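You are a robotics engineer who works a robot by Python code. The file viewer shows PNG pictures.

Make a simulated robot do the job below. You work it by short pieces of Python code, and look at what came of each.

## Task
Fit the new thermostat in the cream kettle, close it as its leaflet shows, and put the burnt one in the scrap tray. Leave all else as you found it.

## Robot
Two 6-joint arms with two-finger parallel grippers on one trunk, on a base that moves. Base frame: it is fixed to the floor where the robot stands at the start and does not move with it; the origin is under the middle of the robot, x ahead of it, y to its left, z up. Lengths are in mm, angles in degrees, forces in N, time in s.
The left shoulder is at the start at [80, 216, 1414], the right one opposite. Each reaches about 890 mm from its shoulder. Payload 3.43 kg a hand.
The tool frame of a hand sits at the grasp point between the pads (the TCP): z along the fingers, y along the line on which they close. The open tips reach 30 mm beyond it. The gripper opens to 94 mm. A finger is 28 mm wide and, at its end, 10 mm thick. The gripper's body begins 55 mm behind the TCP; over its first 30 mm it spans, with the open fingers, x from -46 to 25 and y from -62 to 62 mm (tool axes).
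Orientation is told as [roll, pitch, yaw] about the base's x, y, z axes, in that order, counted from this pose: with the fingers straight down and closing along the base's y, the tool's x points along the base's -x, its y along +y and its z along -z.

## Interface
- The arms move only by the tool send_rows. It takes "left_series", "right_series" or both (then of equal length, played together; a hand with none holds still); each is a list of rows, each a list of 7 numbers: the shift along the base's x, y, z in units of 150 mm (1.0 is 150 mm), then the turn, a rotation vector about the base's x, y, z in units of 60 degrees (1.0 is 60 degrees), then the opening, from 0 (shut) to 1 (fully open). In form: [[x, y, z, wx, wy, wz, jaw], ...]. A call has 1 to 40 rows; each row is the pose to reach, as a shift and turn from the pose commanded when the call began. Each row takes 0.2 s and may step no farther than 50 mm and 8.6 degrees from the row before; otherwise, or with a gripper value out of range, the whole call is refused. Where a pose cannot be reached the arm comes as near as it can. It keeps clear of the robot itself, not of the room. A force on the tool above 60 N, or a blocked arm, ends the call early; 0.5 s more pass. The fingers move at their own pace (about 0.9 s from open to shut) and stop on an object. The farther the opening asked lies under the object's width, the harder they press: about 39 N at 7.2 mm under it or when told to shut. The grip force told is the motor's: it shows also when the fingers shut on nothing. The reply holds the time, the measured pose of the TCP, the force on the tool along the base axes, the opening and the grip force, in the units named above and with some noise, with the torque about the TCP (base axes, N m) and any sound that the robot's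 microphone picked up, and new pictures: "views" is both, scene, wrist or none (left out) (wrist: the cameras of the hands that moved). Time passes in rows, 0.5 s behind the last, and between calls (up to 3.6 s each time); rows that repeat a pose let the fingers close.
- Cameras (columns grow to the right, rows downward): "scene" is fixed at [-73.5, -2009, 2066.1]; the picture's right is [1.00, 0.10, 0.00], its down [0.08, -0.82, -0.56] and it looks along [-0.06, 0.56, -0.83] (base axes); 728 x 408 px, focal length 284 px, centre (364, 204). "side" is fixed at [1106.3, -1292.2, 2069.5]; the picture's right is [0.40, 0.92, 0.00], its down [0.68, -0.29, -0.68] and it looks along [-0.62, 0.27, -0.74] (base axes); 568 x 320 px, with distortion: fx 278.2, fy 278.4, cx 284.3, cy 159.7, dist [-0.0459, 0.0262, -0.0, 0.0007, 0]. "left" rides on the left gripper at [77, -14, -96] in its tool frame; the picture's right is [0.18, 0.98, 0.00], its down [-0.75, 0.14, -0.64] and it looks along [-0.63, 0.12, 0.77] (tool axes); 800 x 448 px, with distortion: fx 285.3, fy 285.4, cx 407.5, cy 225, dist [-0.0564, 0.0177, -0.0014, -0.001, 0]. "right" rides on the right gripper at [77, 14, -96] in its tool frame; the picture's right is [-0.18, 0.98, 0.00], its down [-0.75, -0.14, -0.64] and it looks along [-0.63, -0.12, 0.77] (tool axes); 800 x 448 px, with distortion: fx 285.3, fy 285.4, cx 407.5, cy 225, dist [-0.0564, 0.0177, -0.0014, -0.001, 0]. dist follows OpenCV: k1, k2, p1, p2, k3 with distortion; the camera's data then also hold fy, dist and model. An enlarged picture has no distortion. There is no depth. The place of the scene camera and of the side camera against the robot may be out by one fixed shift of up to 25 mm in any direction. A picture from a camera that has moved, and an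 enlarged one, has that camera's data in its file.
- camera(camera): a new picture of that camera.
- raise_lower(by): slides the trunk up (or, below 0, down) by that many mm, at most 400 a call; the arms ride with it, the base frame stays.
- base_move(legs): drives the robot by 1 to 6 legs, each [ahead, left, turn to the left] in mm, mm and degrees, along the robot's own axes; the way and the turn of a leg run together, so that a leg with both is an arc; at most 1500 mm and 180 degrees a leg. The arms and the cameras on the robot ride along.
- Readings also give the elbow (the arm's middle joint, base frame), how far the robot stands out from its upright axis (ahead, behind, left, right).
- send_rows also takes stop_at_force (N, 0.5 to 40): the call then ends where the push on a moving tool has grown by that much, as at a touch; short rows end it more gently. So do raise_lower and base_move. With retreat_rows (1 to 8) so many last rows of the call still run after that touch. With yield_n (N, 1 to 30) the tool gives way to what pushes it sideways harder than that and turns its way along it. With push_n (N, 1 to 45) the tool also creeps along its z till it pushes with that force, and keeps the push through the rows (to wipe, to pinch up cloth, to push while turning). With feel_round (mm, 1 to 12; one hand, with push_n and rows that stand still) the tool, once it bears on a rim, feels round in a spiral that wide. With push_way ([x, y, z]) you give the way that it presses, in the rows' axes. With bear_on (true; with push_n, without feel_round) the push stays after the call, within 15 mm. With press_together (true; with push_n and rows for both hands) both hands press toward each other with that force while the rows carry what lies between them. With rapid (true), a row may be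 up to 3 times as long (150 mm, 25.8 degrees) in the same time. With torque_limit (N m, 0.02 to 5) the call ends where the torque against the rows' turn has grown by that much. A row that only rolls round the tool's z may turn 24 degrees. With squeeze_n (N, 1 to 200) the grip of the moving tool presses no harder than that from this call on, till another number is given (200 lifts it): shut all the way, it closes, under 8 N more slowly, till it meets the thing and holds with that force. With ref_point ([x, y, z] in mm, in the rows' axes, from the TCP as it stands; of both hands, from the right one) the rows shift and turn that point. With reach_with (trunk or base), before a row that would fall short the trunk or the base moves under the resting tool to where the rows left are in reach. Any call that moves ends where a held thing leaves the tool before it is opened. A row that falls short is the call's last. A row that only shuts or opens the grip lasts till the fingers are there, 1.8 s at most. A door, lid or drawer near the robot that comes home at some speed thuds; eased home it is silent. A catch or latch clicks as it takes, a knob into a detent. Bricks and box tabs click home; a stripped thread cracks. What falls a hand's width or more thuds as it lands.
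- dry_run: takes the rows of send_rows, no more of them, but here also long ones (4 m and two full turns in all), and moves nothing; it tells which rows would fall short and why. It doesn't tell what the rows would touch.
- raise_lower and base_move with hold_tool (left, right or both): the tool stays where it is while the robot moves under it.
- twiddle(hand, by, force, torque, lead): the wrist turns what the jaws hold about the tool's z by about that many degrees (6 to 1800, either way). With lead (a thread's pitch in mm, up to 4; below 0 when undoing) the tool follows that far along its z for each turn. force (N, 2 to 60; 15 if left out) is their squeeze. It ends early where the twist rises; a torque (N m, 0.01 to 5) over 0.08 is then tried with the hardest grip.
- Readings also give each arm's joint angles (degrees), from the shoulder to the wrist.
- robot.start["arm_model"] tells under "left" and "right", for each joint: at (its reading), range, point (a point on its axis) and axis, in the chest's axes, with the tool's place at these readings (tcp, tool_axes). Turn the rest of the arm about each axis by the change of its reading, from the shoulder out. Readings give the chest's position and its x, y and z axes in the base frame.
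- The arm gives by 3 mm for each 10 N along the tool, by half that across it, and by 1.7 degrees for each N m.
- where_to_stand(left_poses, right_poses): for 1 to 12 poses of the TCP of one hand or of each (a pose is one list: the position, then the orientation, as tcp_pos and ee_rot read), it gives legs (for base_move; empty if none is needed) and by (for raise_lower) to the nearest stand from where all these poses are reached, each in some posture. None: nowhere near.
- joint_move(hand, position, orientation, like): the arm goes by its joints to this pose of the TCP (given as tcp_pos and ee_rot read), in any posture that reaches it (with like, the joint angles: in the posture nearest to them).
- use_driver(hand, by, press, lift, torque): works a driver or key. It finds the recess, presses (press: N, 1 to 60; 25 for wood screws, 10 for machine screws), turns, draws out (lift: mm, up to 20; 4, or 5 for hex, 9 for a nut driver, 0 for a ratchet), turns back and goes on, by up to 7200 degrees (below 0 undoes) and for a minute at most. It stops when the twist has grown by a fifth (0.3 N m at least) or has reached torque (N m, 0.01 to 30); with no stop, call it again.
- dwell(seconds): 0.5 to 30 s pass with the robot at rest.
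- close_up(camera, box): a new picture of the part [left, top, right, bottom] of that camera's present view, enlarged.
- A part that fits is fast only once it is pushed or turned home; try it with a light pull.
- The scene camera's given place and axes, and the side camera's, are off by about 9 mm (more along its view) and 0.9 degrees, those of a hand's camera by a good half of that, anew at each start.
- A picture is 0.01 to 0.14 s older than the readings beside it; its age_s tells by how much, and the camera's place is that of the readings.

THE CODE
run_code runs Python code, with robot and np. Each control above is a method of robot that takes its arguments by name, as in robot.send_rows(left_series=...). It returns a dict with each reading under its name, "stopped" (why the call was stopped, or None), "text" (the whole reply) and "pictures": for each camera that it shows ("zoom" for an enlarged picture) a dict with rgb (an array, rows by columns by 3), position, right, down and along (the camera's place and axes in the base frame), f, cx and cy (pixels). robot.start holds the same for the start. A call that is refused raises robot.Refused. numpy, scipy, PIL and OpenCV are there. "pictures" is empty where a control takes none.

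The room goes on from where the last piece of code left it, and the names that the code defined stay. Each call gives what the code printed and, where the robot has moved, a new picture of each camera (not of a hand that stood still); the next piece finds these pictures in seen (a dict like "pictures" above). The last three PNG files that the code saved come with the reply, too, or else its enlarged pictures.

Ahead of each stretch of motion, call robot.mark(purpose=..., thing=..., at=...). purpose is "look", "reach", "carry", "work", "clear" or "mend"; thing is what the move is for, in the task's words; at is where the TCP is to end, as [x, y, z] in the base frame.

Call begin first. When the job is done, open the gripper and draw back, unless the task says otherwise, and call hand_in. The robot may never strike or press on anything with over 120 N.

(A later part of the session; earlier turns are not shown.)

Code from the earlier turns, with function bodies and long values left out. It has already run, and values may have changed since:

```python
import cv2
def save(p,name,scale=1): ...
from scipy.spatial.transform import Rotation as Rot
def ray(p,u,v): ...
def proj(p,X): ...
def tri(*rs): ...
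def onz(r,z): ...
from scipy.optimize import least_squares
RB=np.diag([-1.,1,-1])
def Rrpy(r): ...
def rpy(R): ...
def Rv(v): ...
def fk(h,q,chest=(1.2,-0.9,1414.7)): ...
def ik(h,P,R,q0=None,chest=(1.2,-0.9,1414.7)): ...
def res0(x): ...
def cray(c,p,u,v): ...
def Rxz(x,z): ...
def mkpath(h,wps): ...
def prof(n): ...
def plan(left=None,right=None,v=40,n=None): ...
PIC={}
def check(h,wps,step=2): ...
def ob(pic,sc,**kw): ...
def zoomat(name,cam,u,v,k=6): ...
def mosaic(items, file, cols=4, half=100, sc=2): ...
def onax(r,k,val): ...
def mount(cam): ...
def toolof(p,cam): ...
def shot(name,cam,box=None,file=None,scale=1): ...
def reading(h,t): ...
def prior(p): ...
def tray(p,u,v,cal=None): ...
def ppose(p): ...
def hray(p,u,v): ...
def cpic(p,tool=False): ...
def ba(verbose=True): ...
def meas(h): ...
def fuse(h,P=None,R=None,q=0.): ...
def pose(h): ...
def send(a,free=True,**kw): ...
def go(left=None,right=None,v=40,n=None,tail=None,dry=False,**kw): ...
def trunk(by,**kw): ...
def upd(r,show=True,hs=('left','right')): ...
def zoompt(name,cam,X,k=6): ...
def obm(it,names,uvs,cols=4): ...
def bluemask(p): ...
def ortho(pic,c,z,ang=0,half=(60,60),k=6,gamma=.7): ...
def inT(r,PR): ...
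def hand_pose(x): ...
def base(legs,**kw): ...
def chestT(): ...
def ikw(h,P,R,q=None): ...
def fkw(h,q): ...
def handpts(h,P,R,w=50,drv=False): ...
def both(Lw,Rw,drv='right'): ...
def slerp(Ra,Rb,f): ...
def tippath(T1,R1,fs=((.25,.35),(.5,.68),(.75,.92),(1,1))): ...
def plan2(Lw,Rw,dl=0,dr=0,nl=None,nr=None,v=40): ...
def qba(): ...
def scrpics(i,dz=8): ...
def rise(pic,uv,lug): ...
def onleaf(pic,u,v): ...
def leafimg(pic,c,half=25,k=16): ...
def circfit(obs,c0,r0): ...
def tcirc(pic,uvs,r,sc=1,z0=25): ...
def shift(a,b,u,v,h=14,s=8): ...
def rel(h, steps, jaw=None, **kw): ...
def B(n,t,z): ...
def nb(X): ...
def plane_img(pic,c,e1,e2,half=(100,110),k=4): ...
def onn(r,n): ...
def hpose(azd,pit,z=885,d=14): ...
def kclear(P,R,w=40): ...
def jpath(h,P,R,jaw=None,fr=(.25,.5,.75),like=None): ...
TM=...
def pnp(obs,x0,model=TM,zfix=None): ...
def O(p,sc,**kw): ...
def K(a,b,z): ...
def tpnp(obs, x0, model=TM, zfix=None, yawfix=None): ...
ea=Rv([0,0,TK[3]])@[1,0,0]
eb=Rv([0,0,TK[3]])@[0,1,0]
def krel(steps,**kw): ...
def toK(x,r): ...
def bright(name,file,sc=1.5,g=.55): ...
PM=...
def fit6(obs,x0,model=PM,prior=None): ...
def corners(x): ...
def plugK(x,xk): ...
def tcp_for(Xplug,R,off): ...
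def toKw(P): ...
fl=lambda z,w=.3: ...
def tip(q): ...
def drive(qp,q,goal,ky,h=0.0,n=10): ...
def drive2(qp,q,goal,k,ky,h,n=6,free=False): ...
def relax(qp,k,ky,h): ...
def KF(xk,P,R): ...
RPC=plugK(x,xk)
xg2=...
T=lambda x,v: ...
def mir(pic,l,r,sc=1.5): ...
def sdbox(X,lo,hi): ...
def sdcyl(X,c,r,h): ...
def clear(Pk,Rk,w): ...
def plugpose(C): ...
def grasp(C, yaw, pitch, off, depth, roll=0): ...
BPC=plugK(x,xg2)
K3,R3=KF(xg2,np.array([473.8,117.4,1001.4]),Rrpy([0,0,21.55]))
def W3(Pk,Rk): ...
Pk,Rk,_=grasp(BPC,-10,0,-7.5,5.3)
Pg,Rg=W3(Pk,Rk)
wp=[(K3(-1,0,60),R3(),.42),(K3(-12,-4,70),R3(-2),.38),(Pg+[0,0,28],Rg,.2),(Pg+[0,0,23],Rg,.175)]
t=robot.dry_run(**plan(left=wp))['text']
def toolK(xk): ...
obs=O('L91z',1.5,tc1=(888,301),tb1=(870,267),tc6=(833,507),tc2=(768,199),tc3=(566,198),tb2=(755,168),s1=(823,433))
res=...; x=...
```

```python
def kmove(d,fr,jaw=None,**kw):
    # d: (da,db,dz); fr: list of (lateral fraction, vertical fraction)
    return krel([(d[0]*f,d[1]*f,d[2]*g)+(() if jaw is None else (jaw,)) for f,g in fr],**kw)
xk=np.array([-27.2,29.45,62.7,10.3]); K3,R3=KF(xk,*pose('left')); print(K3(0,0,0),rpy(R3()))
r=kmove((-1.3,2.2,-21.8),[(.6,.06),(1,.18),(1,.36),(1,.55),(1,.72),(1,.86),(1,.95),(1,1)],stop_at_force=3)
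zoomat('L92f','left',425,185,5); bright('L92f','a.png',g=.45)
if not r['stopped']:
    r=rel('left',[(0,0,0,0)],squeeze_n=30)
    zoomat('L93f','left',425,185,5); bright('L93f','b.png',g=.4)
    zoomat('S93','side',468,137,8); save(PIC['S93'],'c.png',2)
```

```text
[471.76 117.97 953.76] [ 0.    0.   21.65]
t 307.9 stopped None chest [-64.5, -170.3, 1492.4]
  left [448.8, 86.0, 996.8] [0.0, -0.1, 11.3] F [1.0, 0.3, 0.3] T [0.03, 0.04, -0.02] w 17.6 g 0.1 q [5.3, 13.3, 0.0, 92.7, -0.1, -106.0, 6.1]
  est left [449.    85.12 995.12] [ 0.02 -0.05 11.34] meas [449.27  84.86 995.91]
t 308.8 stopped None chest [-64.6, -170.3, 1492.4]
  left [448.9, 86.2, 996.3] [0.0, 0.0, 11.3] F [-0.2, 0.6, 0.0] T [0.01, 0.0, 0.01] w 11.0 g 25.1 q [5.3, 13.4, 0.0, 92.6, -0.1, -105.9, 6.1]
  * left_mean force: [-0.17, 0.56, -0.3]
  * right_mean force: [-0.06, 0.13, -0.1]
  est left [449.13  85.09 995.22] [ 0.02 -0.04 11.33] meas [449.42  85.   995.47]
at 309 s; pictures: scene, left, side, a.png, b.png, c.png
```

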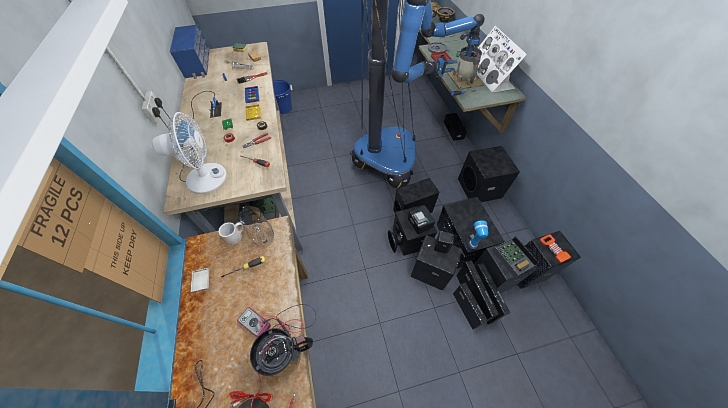

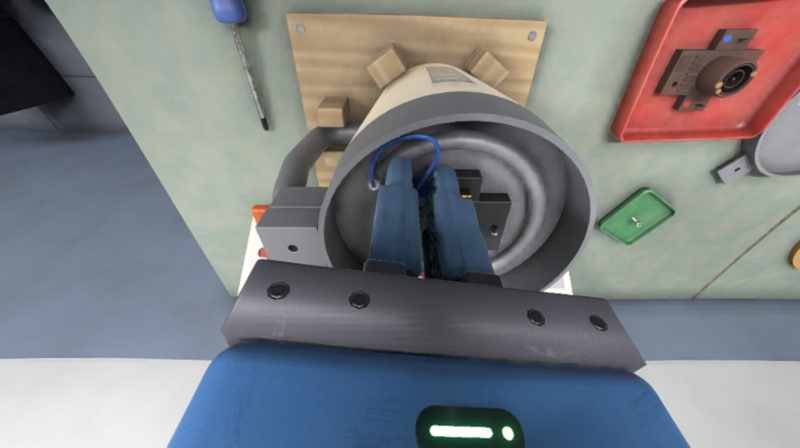

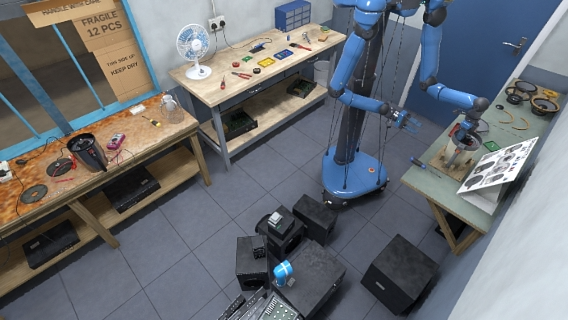

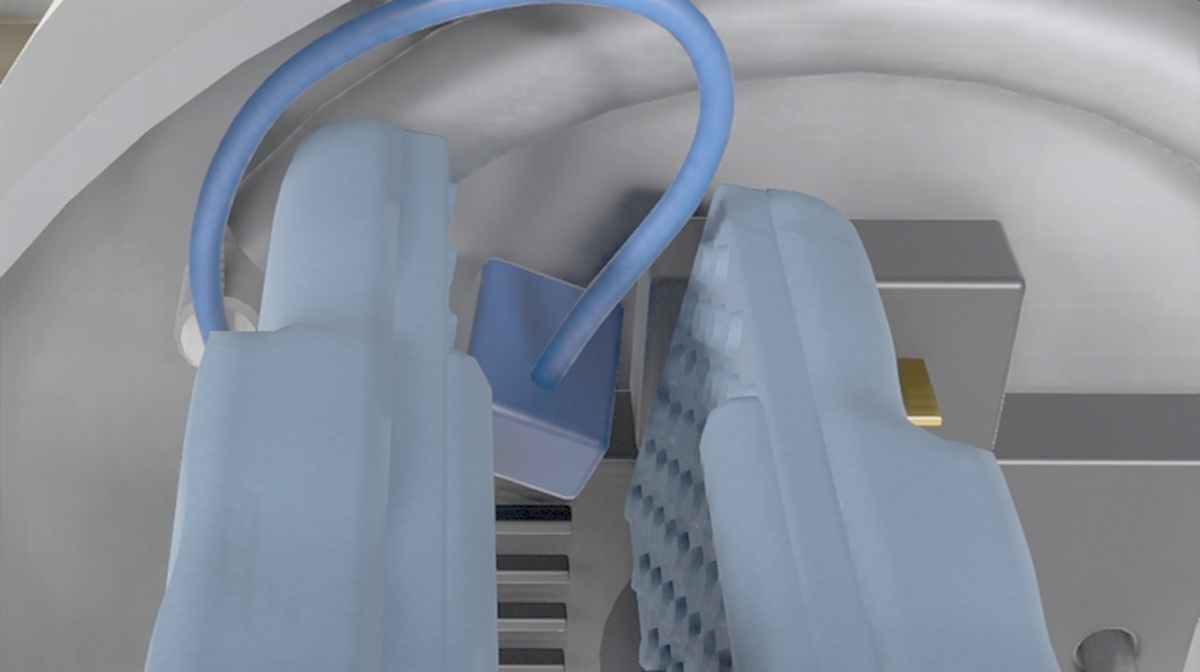

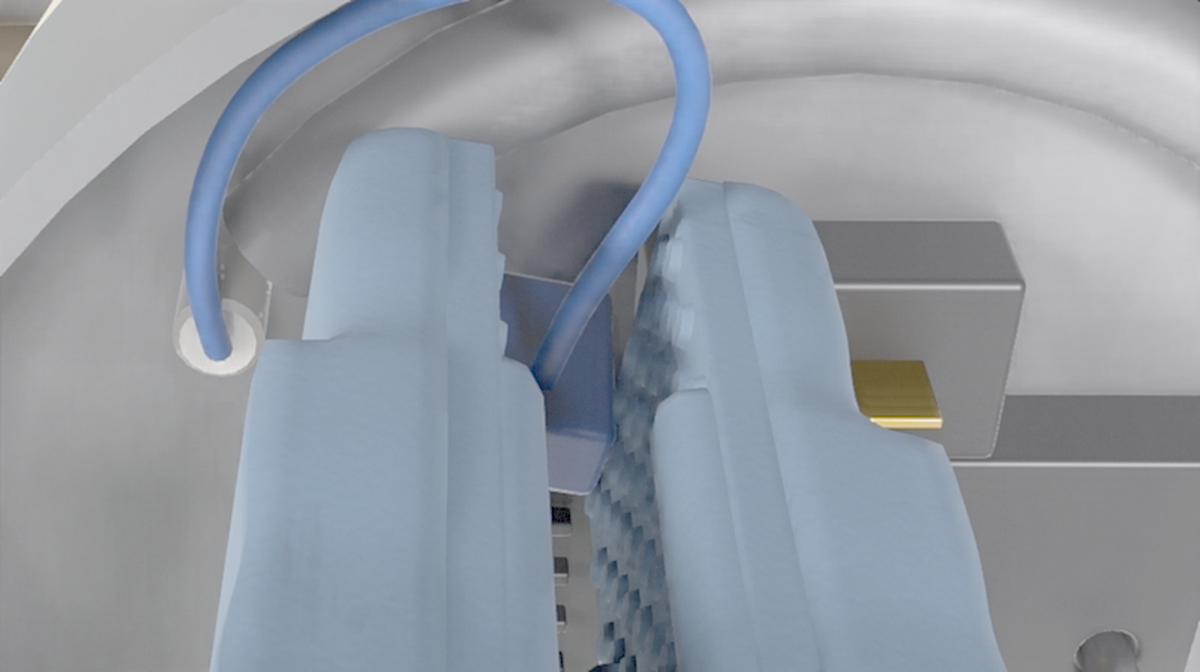

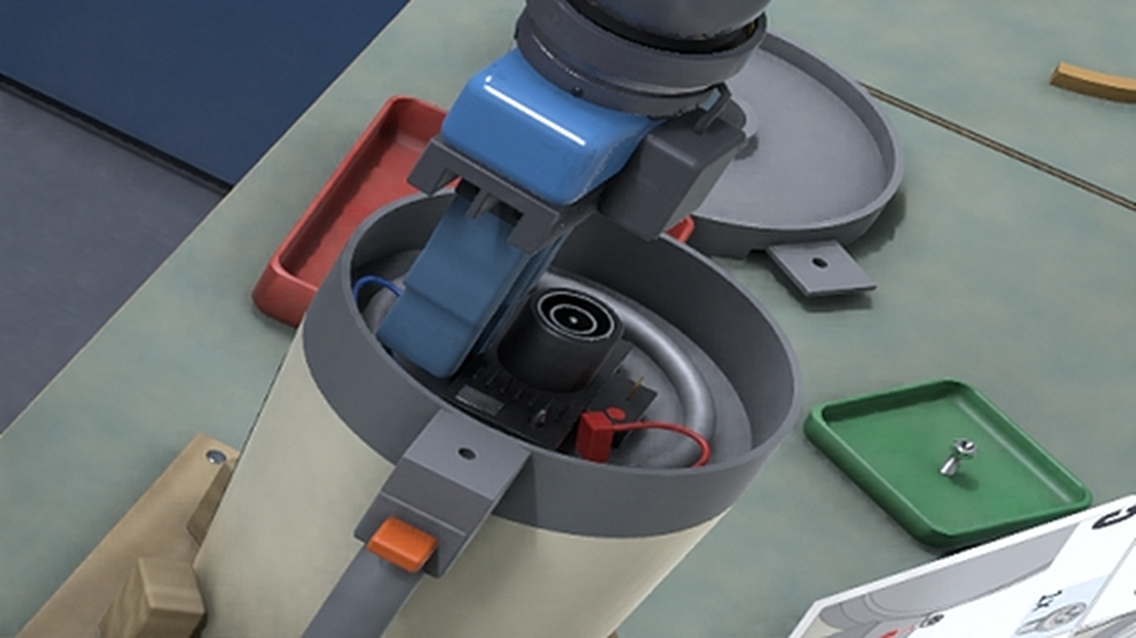

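```python
TM['pb']=(-29.3,-46.2,9)
xk,res=tpnp(O('L93f',1.5,tc2=(1026,287),tb2=(1001,222),pb=(218,339),h1=(1107,655)),[-28,28,41,10]); print(xk,res,toolK(xk)[0])
x,res=fit6(O('L92f',1.5,tfr=(610,449),tkr=(573,501),bfl=(487,256),bfr=(625,302)),[-5,0,40,0,13,-10],prior=lambda x:fl(xk[2]-.4,1)(x)+[.1*(x[3]-5)]); print(x,res,corners(x)['tfr'])
def inhand(obs,zb,p0=13): return fit6(obs,[0,0,zb,0,p0,0],prior=lambda x:[.3*x[1],x[3],x[5],1*(x[2]-zb)])
xb,res=inhand(O('L93f',1.5,tfr=(616,439),tkr=(587,495),bfr=(612,288)),x[2]); print(xb,res,corners(xb))
def seatpose(x,side,z):
    # tool pose (kettle frame) that stands the plug upright with its bottom centre at z over the floor
    Rp=RB@Rv(x[3:]); Rk=Rp.T; return np.array([side*28.9,3.9,z])-Rk@x[:3],Rk
for z_ in (20.5,9.6):
    Pk,Rk=seatpose(xb,-1,z_); print(Pk,clear(Pk,Rk,11),clear(Pk,Rk,18),W3(Pk,Rk)[0],rpy(W3(Pk,Rk)[1]),ikw('left',*W3(Pk,Rk)))
```

```text
[-28.73  27.09  42.     9.29] [0.19 0.11 0.16 0.22] [-32.73 -22.1   42.  ]
[-4.36  1.27 40.49  3.17 15.48 -9.  ] [0.22 0.13 0.32 0.21] [-6.08  5.98 24.79]
[-4.41  0.67 40.47 -0.02 15.47 -0.03] [0.35 0.29 0.05] {'tfl': array([-5.28, -4.77, 24.93]), 'tfr': array([-5.29,  6.13, 24.94]), 'tkl': array([-11.65,  -4.78,  26.7 ]), 'tkr': array([-11.65,   6.12,  26.7 ]), 'bfl': array([-1.23, -4.78, 39.58]), 'bfr': array([-1.24,  6.12, 39.59]), 'bkl': array([-7.59, -4.78, 41.34]), 'bkr': array([-7.6 ,  6.12, 41.35])}
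[-43.95   3.21  58.32] {'boss': 7.3, 'body': 19.2, 'ribs': 24.3, 'tab': 13.1, 'stud': 28.5, 'post': 36.4, 'wall': 18.2, 'low': 25.7} {'boss': 7.8, 'body': 19.2, 'ribs': 23.6, 'tab': 14.0, 'stud': 27.7, 'post': 33.6, 'wall': 16.9, 'low': 25.7} [ 429.73  104.74 1012.08] [  0.02 -15.47  21.68] (array([  6.2,   2.9,   0. , 107.7,  -4.1, -95.7,  14.6]), 0.0)
[-43.95   3.21  47.42] {'boss': 7.1, 'body': 8.6, 'ribs': 15.1, 'tab': 3.0, 'stud': 23.1, 'post': 31.4, 'wall': 15.4, 'low': 14.8} {'boss': 7.7, 'body': 8.6, 'ribs': 13.9, 'tab': 5.7, 'stud': 22.2, 'post': 28.2, 'wall': 14.2, 'low': 14.8} [ 429.73  104.74 1001.18] [  0.02 -15.47  21.68] (array([  6.2,   2.5,   0. , 106.2,  -4.1, -93.7,  14.7]), 0.0)
at 309 s; pictures: none, as the robot has not moved
```

```python
for k,p in PIC.items():
    if p.get('cam')=='left' and 221<p['t']<243: print(k,p['t'],p['rgb'].shape,round(p['f']))
def reproj(src,dst):
    a=cpic(src,tool=True); b=cpic(dst,tool=True); H,W=b['rgb'].shape[:2]
    u,v=np.meshgrid(np.arange(W),np.arange(H)); d=((u-b['cx'])/b['f'])[...,None]*b['right']+((v-b['cy'])/b.get('fy',b['f']))[...,None]*b['down']+b['along']
    uv=proj(a,a['position']+100*d.reshape(-1,3)).reshape(H,W,2).astype(np.float32)
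    q=dict(PIC[dst]); q['rgb']=cv2.remap(a['rgb'],uv[...,0],uv[...,1],cv2.INTER_CUBIC); PIC[src+'_r']=q; return src+'_r'
c=[k for k,p in PIC.items() if p.get('cam')=='left' and abs(p['t']-225.8)<.2]; d=[k for k,p in PIC.items() if p.get('cam')=='left' and abs(p['t']-227.5)<.2]
bright(reproj(max(c,key=lambda k:PIC[k]['f']),'L93f'),'a.png',g=.4); bright(reproj(max(d,key=lambda k:PIC[k]['f']),'L93f'),'b.png',g=.4)
```

```text
L36 222.5 (448, 800, 3) 285
L36c 222.5 (448, 800, 3) 536
L36b 222.5 (448, 800, 3) 1399
L37b 224.1 (448, 800, 3) 1404
L37c 224.1 (448, 800, 3) 693
L38b 225.8 (448, 800, 3) 1404
L38c 225.8 (448, 800, 3) 693
L39b 227.5 (448, 800, 3) 1404
L39c 227.5 (448, 800, 3) 693
L40b 229.0 (448, 800, 3) 1404
L40c 229.0 (448, 800, 3) 693
L41b 232.7 (448, 800, 3) 1404
L41c 232.7 (448, 800, 3) 693
L42b 233.6 (448, 800, 3) 1404
L42c 233.6 (448, 800, 3) 693
L42d 233.6 (448, 800, 3) 1693
L43b 235.1 (448, 800, 3) 1124
L43c 235.1 (448, 800, 3) 693
L43r 235.1 (448, 800, 3) 1691
L44b 237.7 (448, 800, 3) 1404
L44c 237.7 (448, 800, 3) 620
L45b 239.2 (448, 800, 3) 1404
L46c 241.0 (448, 800, 3) 620
L47c 242.5 (448, 800, 3) 620
L47b 242.5 (448, 800, 3) 1404
L63 242.5 (448, 800, 3) 285
L63z 242.5 (448, 800, 3) 834
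at 309 s; pictures: a.png, b.png
```

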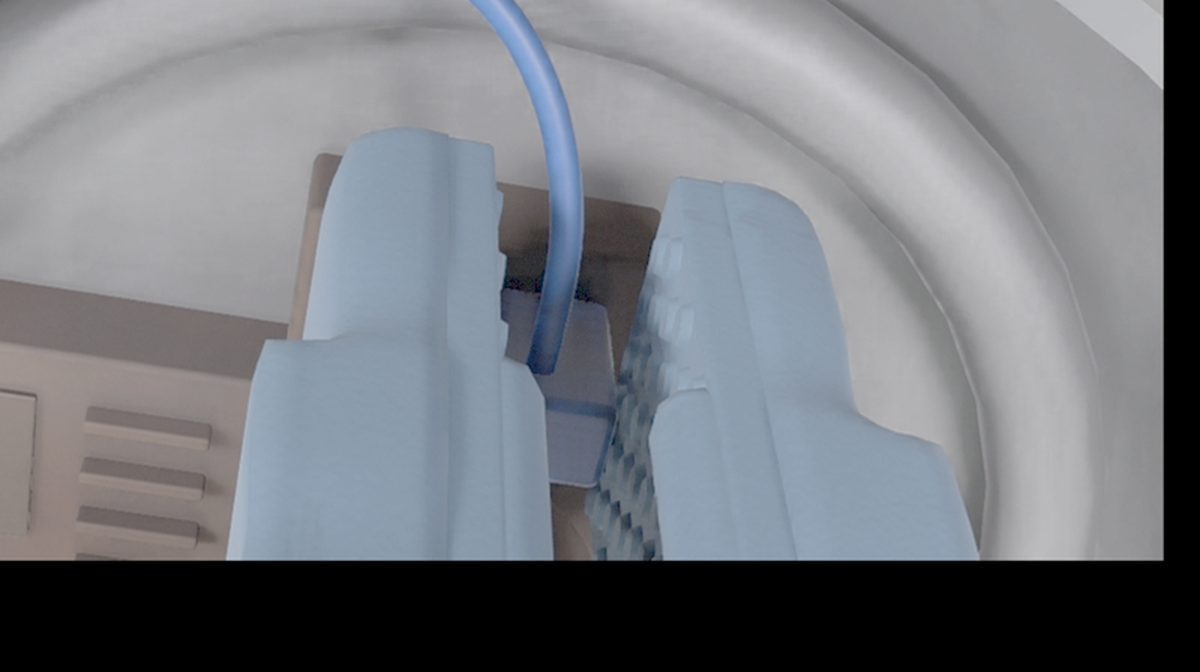

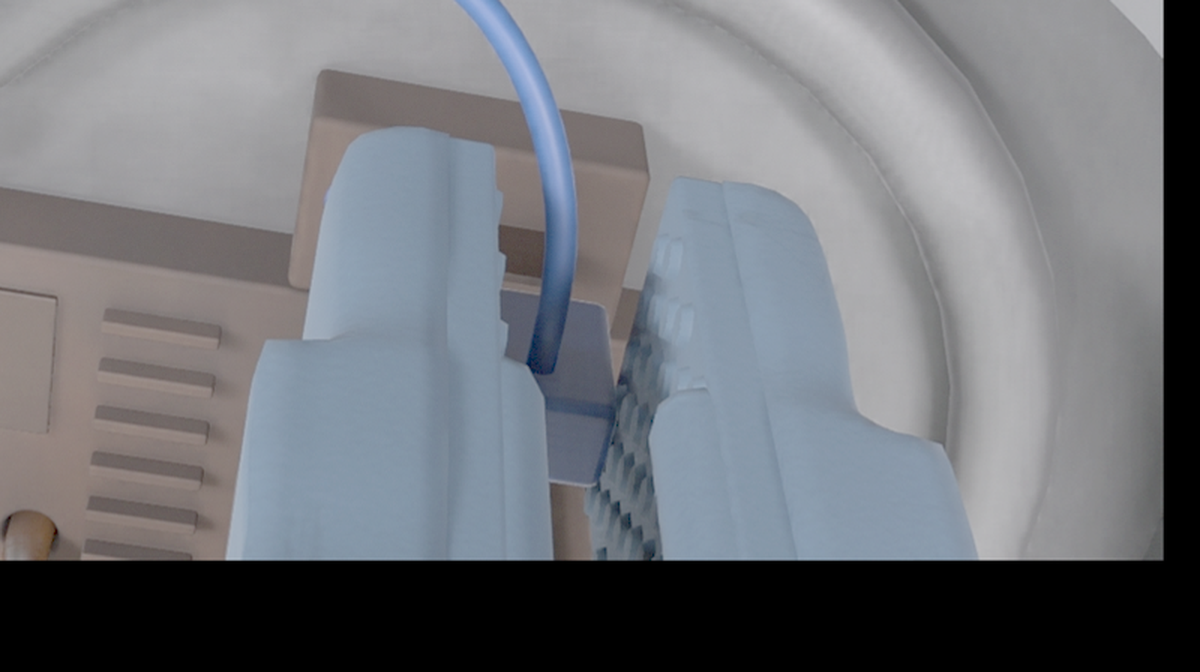

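```python
xr,res=inhand(O('L39b_r',1.5,tfr=(616,417),tkr=(595,488),bfr=(608,304)),39.5,0); print('ref',xr,res)
xb[4]=14.5; xb[0]-=.1; xb[1]=.2
Pk,Rk=seatpose(xb,-1,22); Ph,Rh=W3(Pk,Rk); P,R=pose('left')
wp=[(P+[0,0,10]-1.5*ea,R,0),(P+[0,0,20]-5*ea+4*eb,slerp(R,Rh,.3),0),(Ph+[0,0,2]-5*eb,slerp(R,Rh,.92),0),(Ph,Rh,0)]
t=robot.dry_run(**plan(left=wp))['text']; print(t)
if t.startswith('every'):
    robot.mark(purpose='carry',thing='blue plug',at=(Ph-[0,0,12]).tolist())
    r=go(left=wp,n=12,stop_at_force=4)
    zoomat('L94f','left',425,185,5); bright('L94f','b.png',g=.4)
    zoomat('L94z','left',425,185,2.5); bright('L94z','a.png',g=.4)
    zoomat('S94','side',468,137,8); save(PIC['S94'],'c.png',2)
```

```text
ref [-5.8   0.47 39.5   0.03  1.36 -0.01] [0.04 0.09 0.16]
every row is in reach
t 311.7 stopped None chest [-64.5, -170.4, 1492.4]
  left [430.9, 104.4, 1012.3] [-0.1, -14.5, 21.8] F [0.2, -0.6, -0.9] T [-0.01, -0.08, 0.0] w 11.0 g 25.3 q [6.5, 3.7, 0.0, 107.2, -3.7, -96.9, 14.4]
  est left [ 430.3   105.19 1013.33] [  0.   -14.46  21.7 ] meas [ 430.65  104.92 1012.63]
at 312 s; pictures: scene, left, side, b.png, a.png, c.png
```

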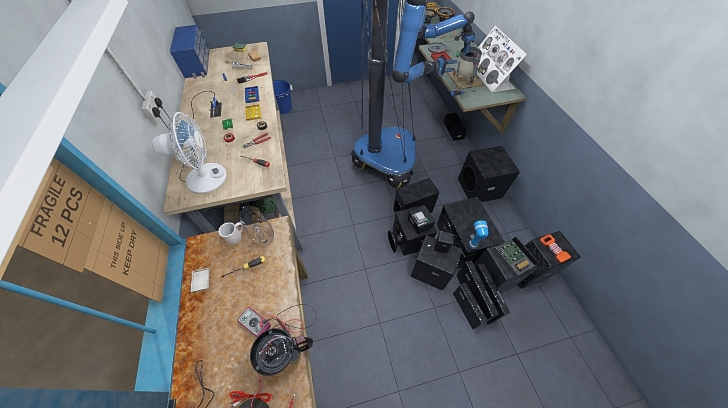

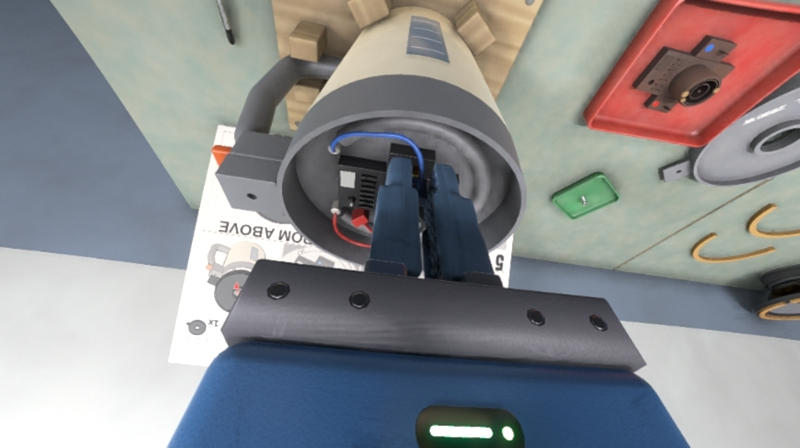

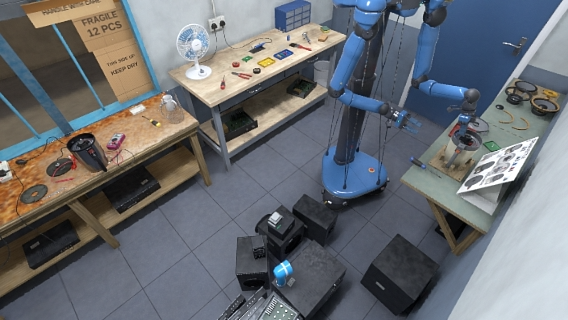

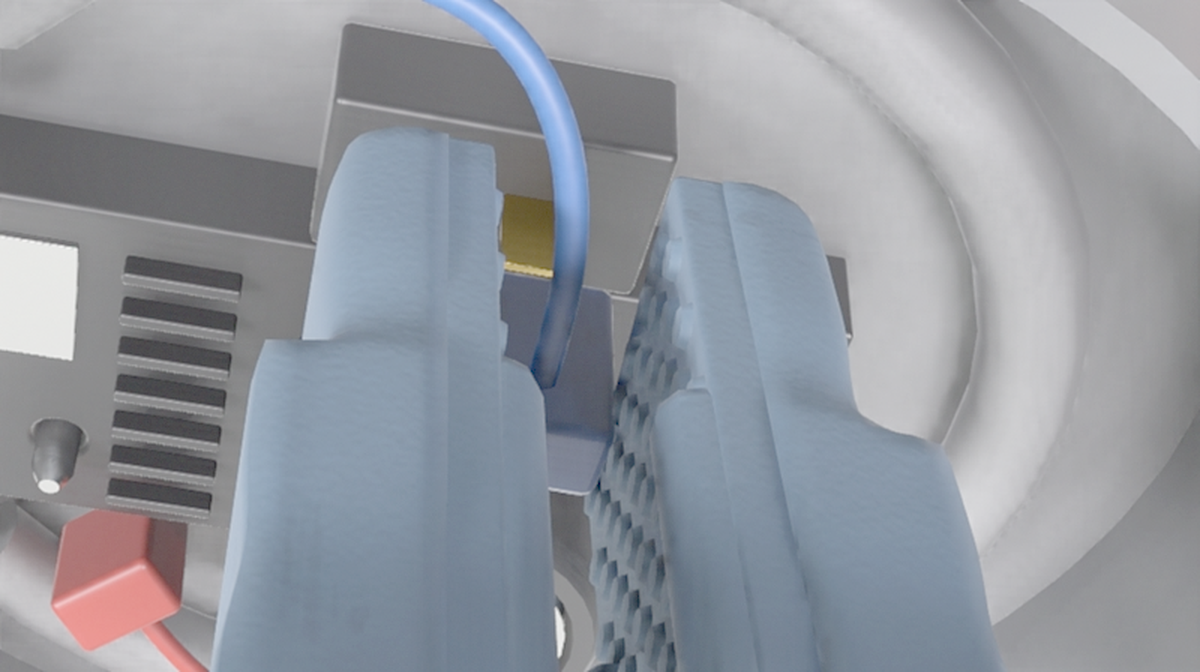

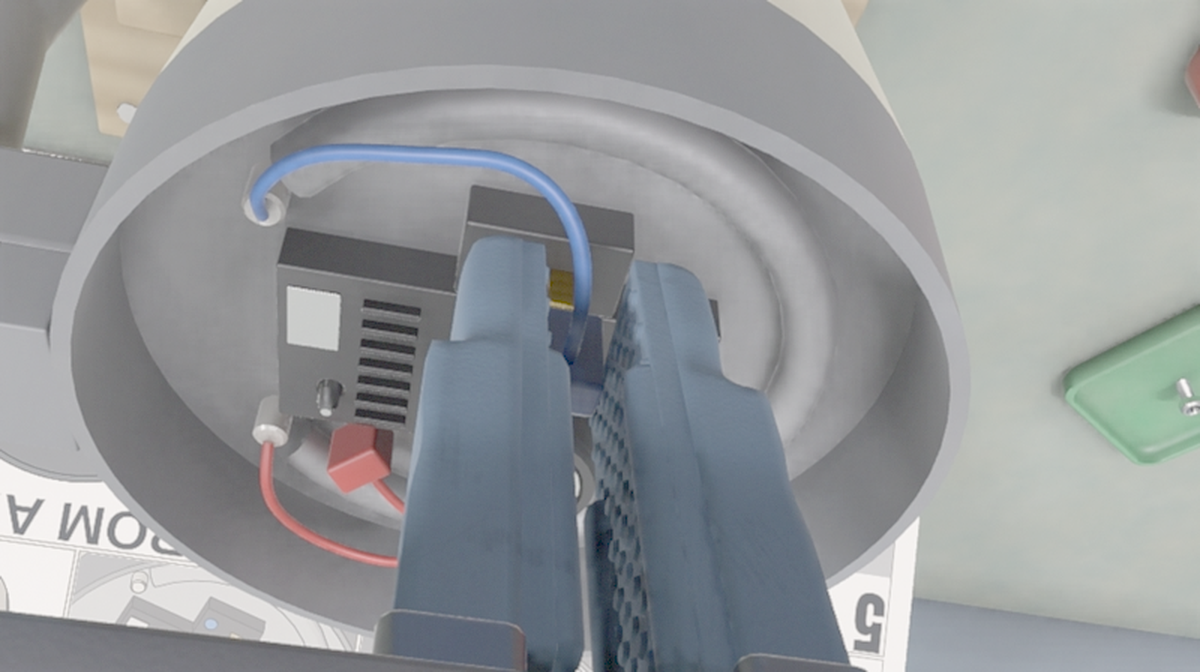

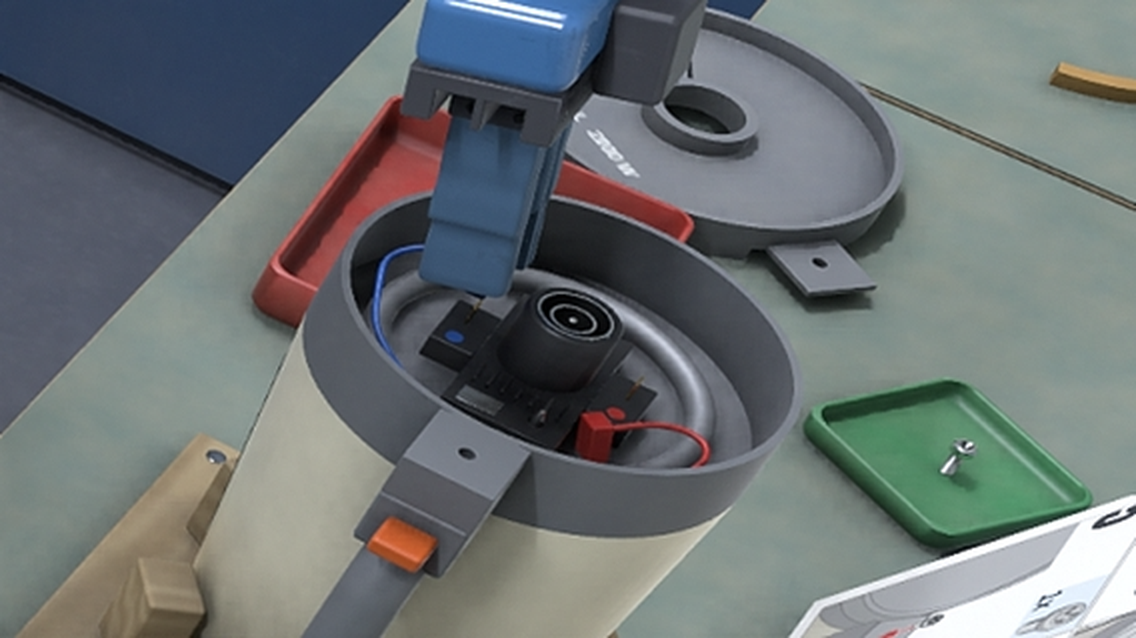

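```python
def kpose(obs,R,P0,zfix=None,model=TM):
    # tool pose in the kettle frame: position and yaw free, lean from the robot's reading
    R0k=RB@R3().T@R
    def f(x):
        out=[]
        for n,p,u,v in obs:
            o,d=tray(p,u,v); Rk=Rv([0,0,x[3]])@R0k; out+=list(np.cross(np.array(model[n])-x[:3]-Rk@o,Rk@d))
        return out+[0 if zfix is None else x[2]-zfix,0,0]
    s=least_squares(f,np.r_[P0,0]); return s.x[:3],Rv([0,0,s.x[3]])@R0k,np.linalg.norm(s.fun.reshape(-1,3),axis=1)[:-1]
def plugin(Pk,Rk,x): return (Pk+Rk@x[:3]).round(2),np.degrees(Rot.from_matrix(Rk@RB@Rv(x[3:])).as_rotvec()).round(1)
obs=O('L94f',1.5,tc2=(678,157),tb2=(676,81),tc3=(335,100),tb3=(343,23),s2=(49,487))+O('L94z',1.5,tc4=(277,262),tb4=(286,228),tb1=(717,300))
for zf in (None,59.4):
    Pk,Rk,res=kpose(obs,pose('left')[1],[-44,3,59],zf); print(Pk,res,plugin(Pk,Rk,xb))
obs=O('L39b_r',1.5,tc2=(650,175),tb2=(641,123),tc3=(313,118),tb3=(319,68))
for zf in (None,62.3):
    Pk_,Rk_,res=kpose(obs,Rrpy([0,0,21.8]),[-34,3,62],zf); print('ref up',Pk_,res,plugin(Pk_,Rk_,xr))
Pk_,Rk_,res=kpose(O('L38b_r',1.5,tb2=(659,208),tb3=(314,152)),Rrpy([0,0,21.8]),[-34,3,49],49.2); print('ref seated',Pk_,res,plugin(Pk_,Rk_,xr))
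o_,d_=tray('L94f',528/1.5,268/1.5); print('tab top',onax((Pk+Rk@o_,Rk@d_),2,17.7))
for uv in ((926,374),(910,323)): print(onax(toK(np.array([-27.2,29.45,62.7,10.3]),tray('L91f',uv[0]/1.5,uv[1]/1.5)),0,-29))
for uv in ((640,313),(686,320)): print(onax(toK(xg2,tray('L87z',uv[0]/1.5,uv[1]/1.5)),2,17.7))
```

```text
[-42.97   3.14  59.37] [0.21 0.22 0.21 0.36 0.28 0.6  0.18 0.17] (array([-28.49,   3.44,  21.31]), array([-0. ,  0. ,  0.3]))
[-42.98   3.14  59.39] [0.22 0.23 0.21 0.36 0.28 0.59 0.18 0.16] (array([-28.51,   3.43,  21.34]), array([-0. ,  0. ,  0.3]))
ref up [-32.48   4.8   60.05] [0.11 0.11 0.13 0.12] (array([-26.68,   5.27,  20.55]), array([ 0. ,  1.4, -0.1]))
ref up [-33.52   4.58  62.23] [0.24 0.2  0.24 0.2 ] (array([-27.73,   5.04,  22.74]), array([ 0. ,  1.4, -0.1]))
ref seated [-34.44   4.01  49.13] [0.38 0.37] (array([-28.65,   4.44,   9.64]), array([ 0. ,  1.4, -0.4]))
tab top [-29.08   3.21  17.7 ]
[-29.     7.2   17.66]
[-29.     7.31   9.31]
[-28.87   0.95  17.7 ]
[-29.08   7.18  17.7 ]
at 312 s; pictures: none, as the robot has not moved
```

```python
robot.mark(purpose='work',thing='blue plug',at=(pose('left')[0]-[0,0,11.7]).tolist())
r=krel([(-.35,.55,-z) for z in (1,2.2,3.4,4.6,6,7.5,9,10.2,11.2)],stop_at_force=3,free=False)
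zoomat('L95f','left',425,185,5); bright('L95f','b.png',g=.4)
zoomat('L95z','left',425,185,2.5); bright('L95z','a.png',g=.4)
```

```text
t 313.9 stopped stopped in row 8 (left hand): the force on the tool changed by as much as was asked; the commanded pose now lies on the row's line, as far along as the tool got chest [-64.8, -170.4, 1492.4]
  left [429.7, 104.8, 1006.9] [0.0, -14.3, 21.7] F [-0.6, -0.1, 0.2] T [0.01, -0.02, 0.03] w 11.0 g 25.1 q [6.6, 3.4, 0.0, 106.4, -3.7, -95.9, 14.4]
  * stopped in row 8 (left hand): the force on the tool changed by as much as was asked; the commanded pose now lies on the row's line, as far along as the tool got
  est left [ 429.86  105.48 1006.31] [ -0.   -14.27  21.64] meas [ 429.86  105.48 1006.31]
at 314 s; pictures: scene, left, side, b.png, a.png
```

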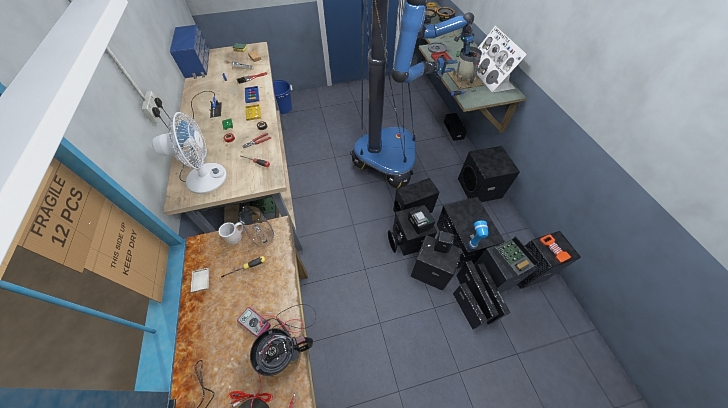

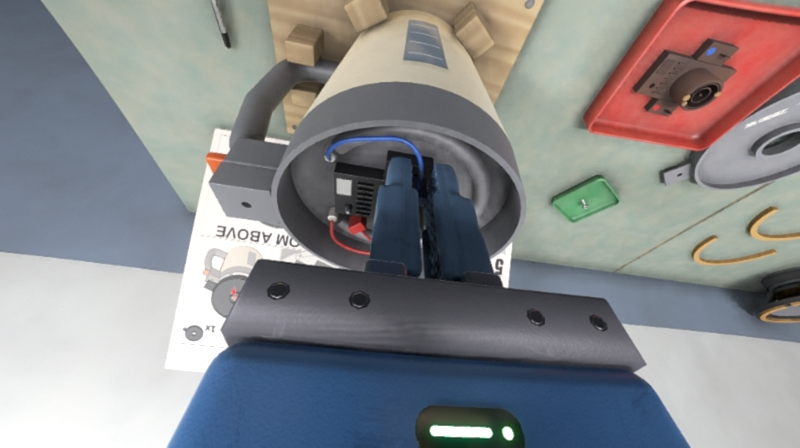

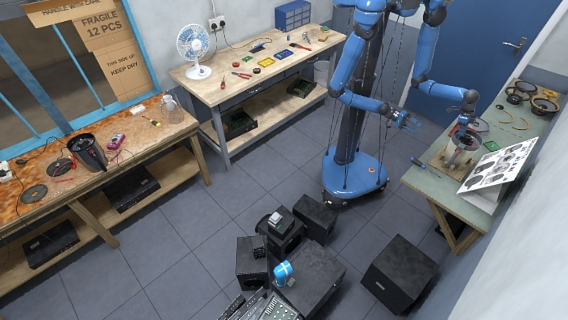

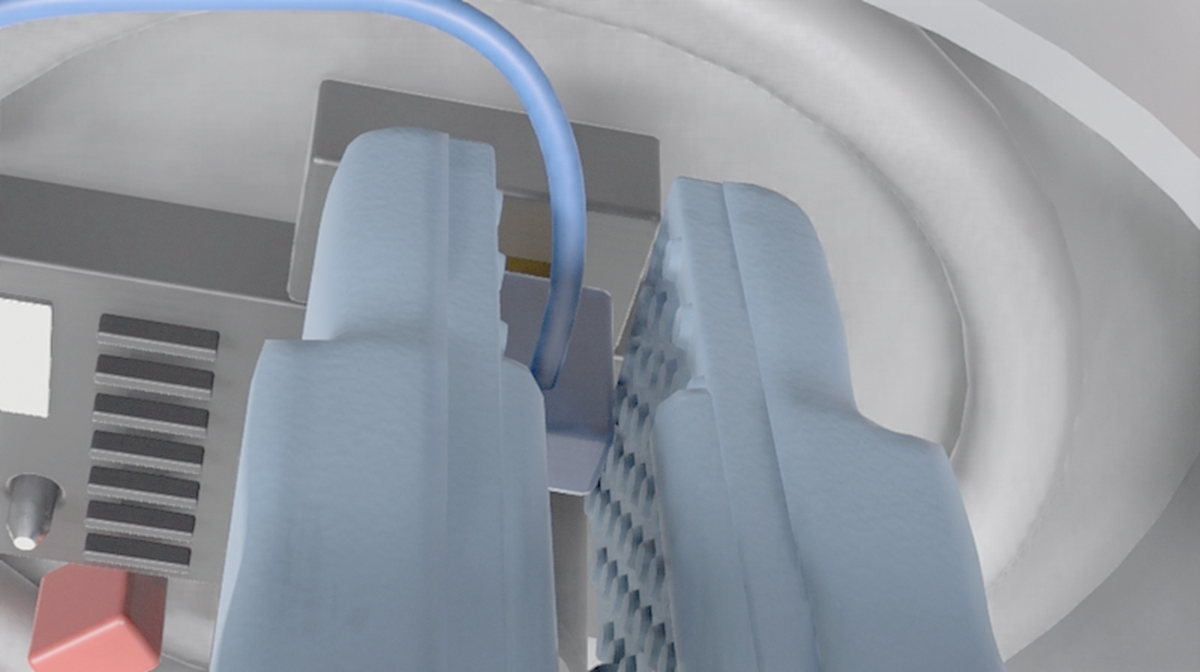

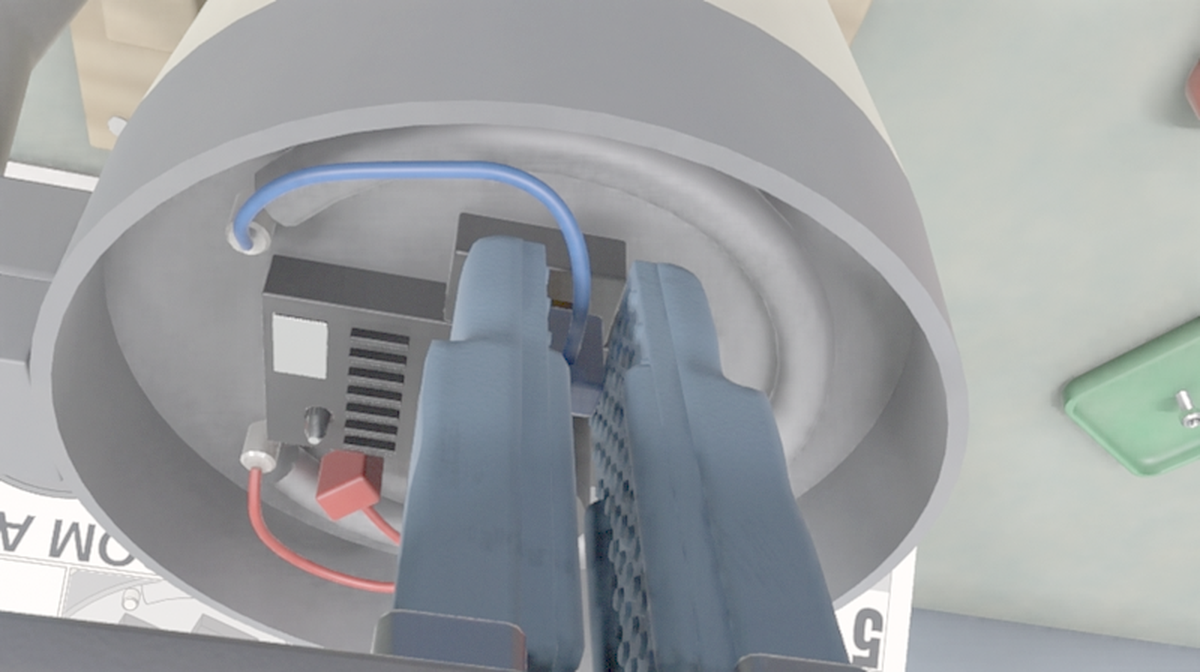

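```python
obs=O('L95f',1.5,tc2=(661,218),tb2=(659,138),tc3=(311,160),tb3=(321,79),s2=(24,543))+O('L95z',1.5,tc4=(263,291),tb4=(272,255))
for zf in (None,52.9):
    Pk,Rk,res=kpose(obs,pose('left')[1],[-44,3,53],zf); print(Pk,res,plugin(Pk,Rk,xb))
o_,d_=tray('L95f',528/1.5,259/1.5); print('tab foot',onax((Pk+Rk@o_,Rk@d_),2,9.5))
print(clear(Pk,Rk,11))
zoomat('S95','side',465,137,14); bright('S95','c.png',2)
```

```text
[-43.89   4.3   53.31] [0.19 0.15 0.27 0.31 0.19 0.56 0.15] (array([-29.54,   4.63,  15.21]), array([-0. ,  0.2,  0.5]))
[-43.58   4.31  52.99] [0.13 0.1  0.27 0.32 0.1  0.62 0.16] (array([-29.24,   4.64,  14.88]), array([-0. ,  0.2,  0.5]))
tab foot [-29.12   4.52   9.5 ]
{'boss': 7.1, 'body': 14.0, 'ribs': 19.7, 'tab': 7.9, 'stud': 25.1, 'post': 34.6, 'wall': 16.4, 'low': 20.5}
at 314 s; pictures: c.png
```

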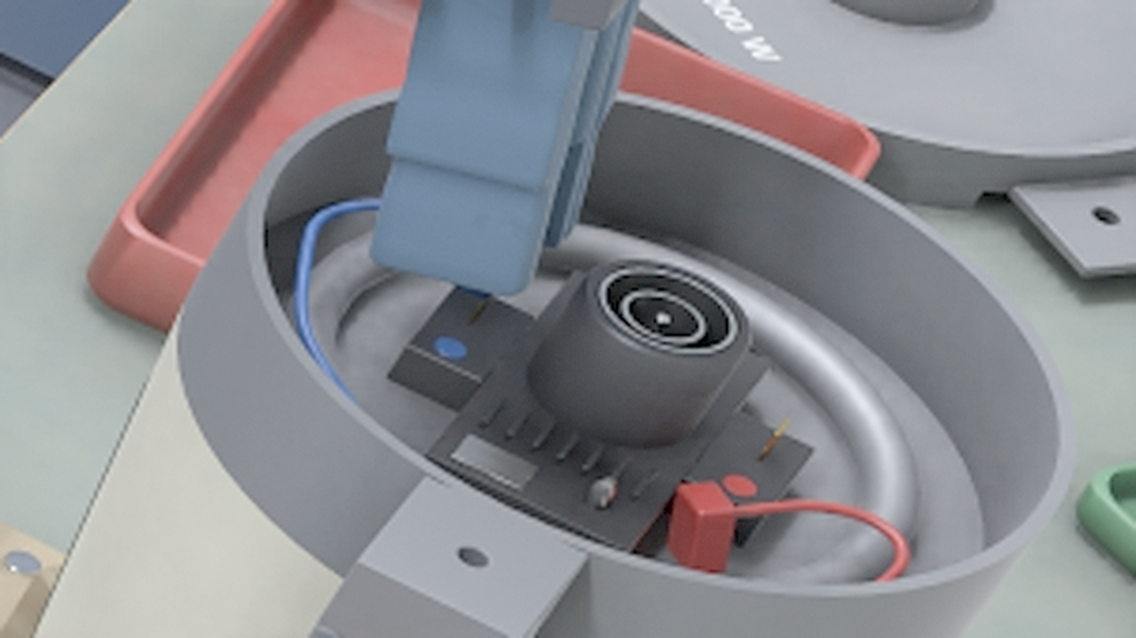

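```python
r=krel([(.4,-.1,-z) for z in (1,2,3,4,5,6,7,8,9,10,11,12)],stop_at_force=14,free=False)
zoomat('L96f','left',425,185,5); bright('L96f','b.png',g=.4)
zoomat('L96z','left',425,185,2.5); bright('L96z','a.png',g=.4)
zoomat('S96','side',465,137,14); bright('S96','c.png',2)
```

```text
t 316.3 stopped stopped in row 10 (left hand): the force on the tool changed by as much as was asked; the commanded pose now lies on the row's line, as far along as the tool got chest [-64.6, -170.6, 1492.3]
  left [429.2, 104.8, 1006.4] [0.1, -14.7, 21.8] F [-0.5, -0.1, 0.2] T [0.0, -0.05, -0.03] w 11.0 g 25.1 q [6.4, 3.0, 0.0, 106.7, -4.0, -95.5, 14.6]
  * stopped in row 10 (left hand): the force on the tool changed by as much as was asked; the commanded pose now lies on the row's line, as far along as the tool got
  est left [ 429.55  104.48 1006.29] [  0.05 -14.69  21.78] meas [ 429.55  104.48 1006.29]
at 316 s; pictures: scene, side, b.png, a.png, c.png
```

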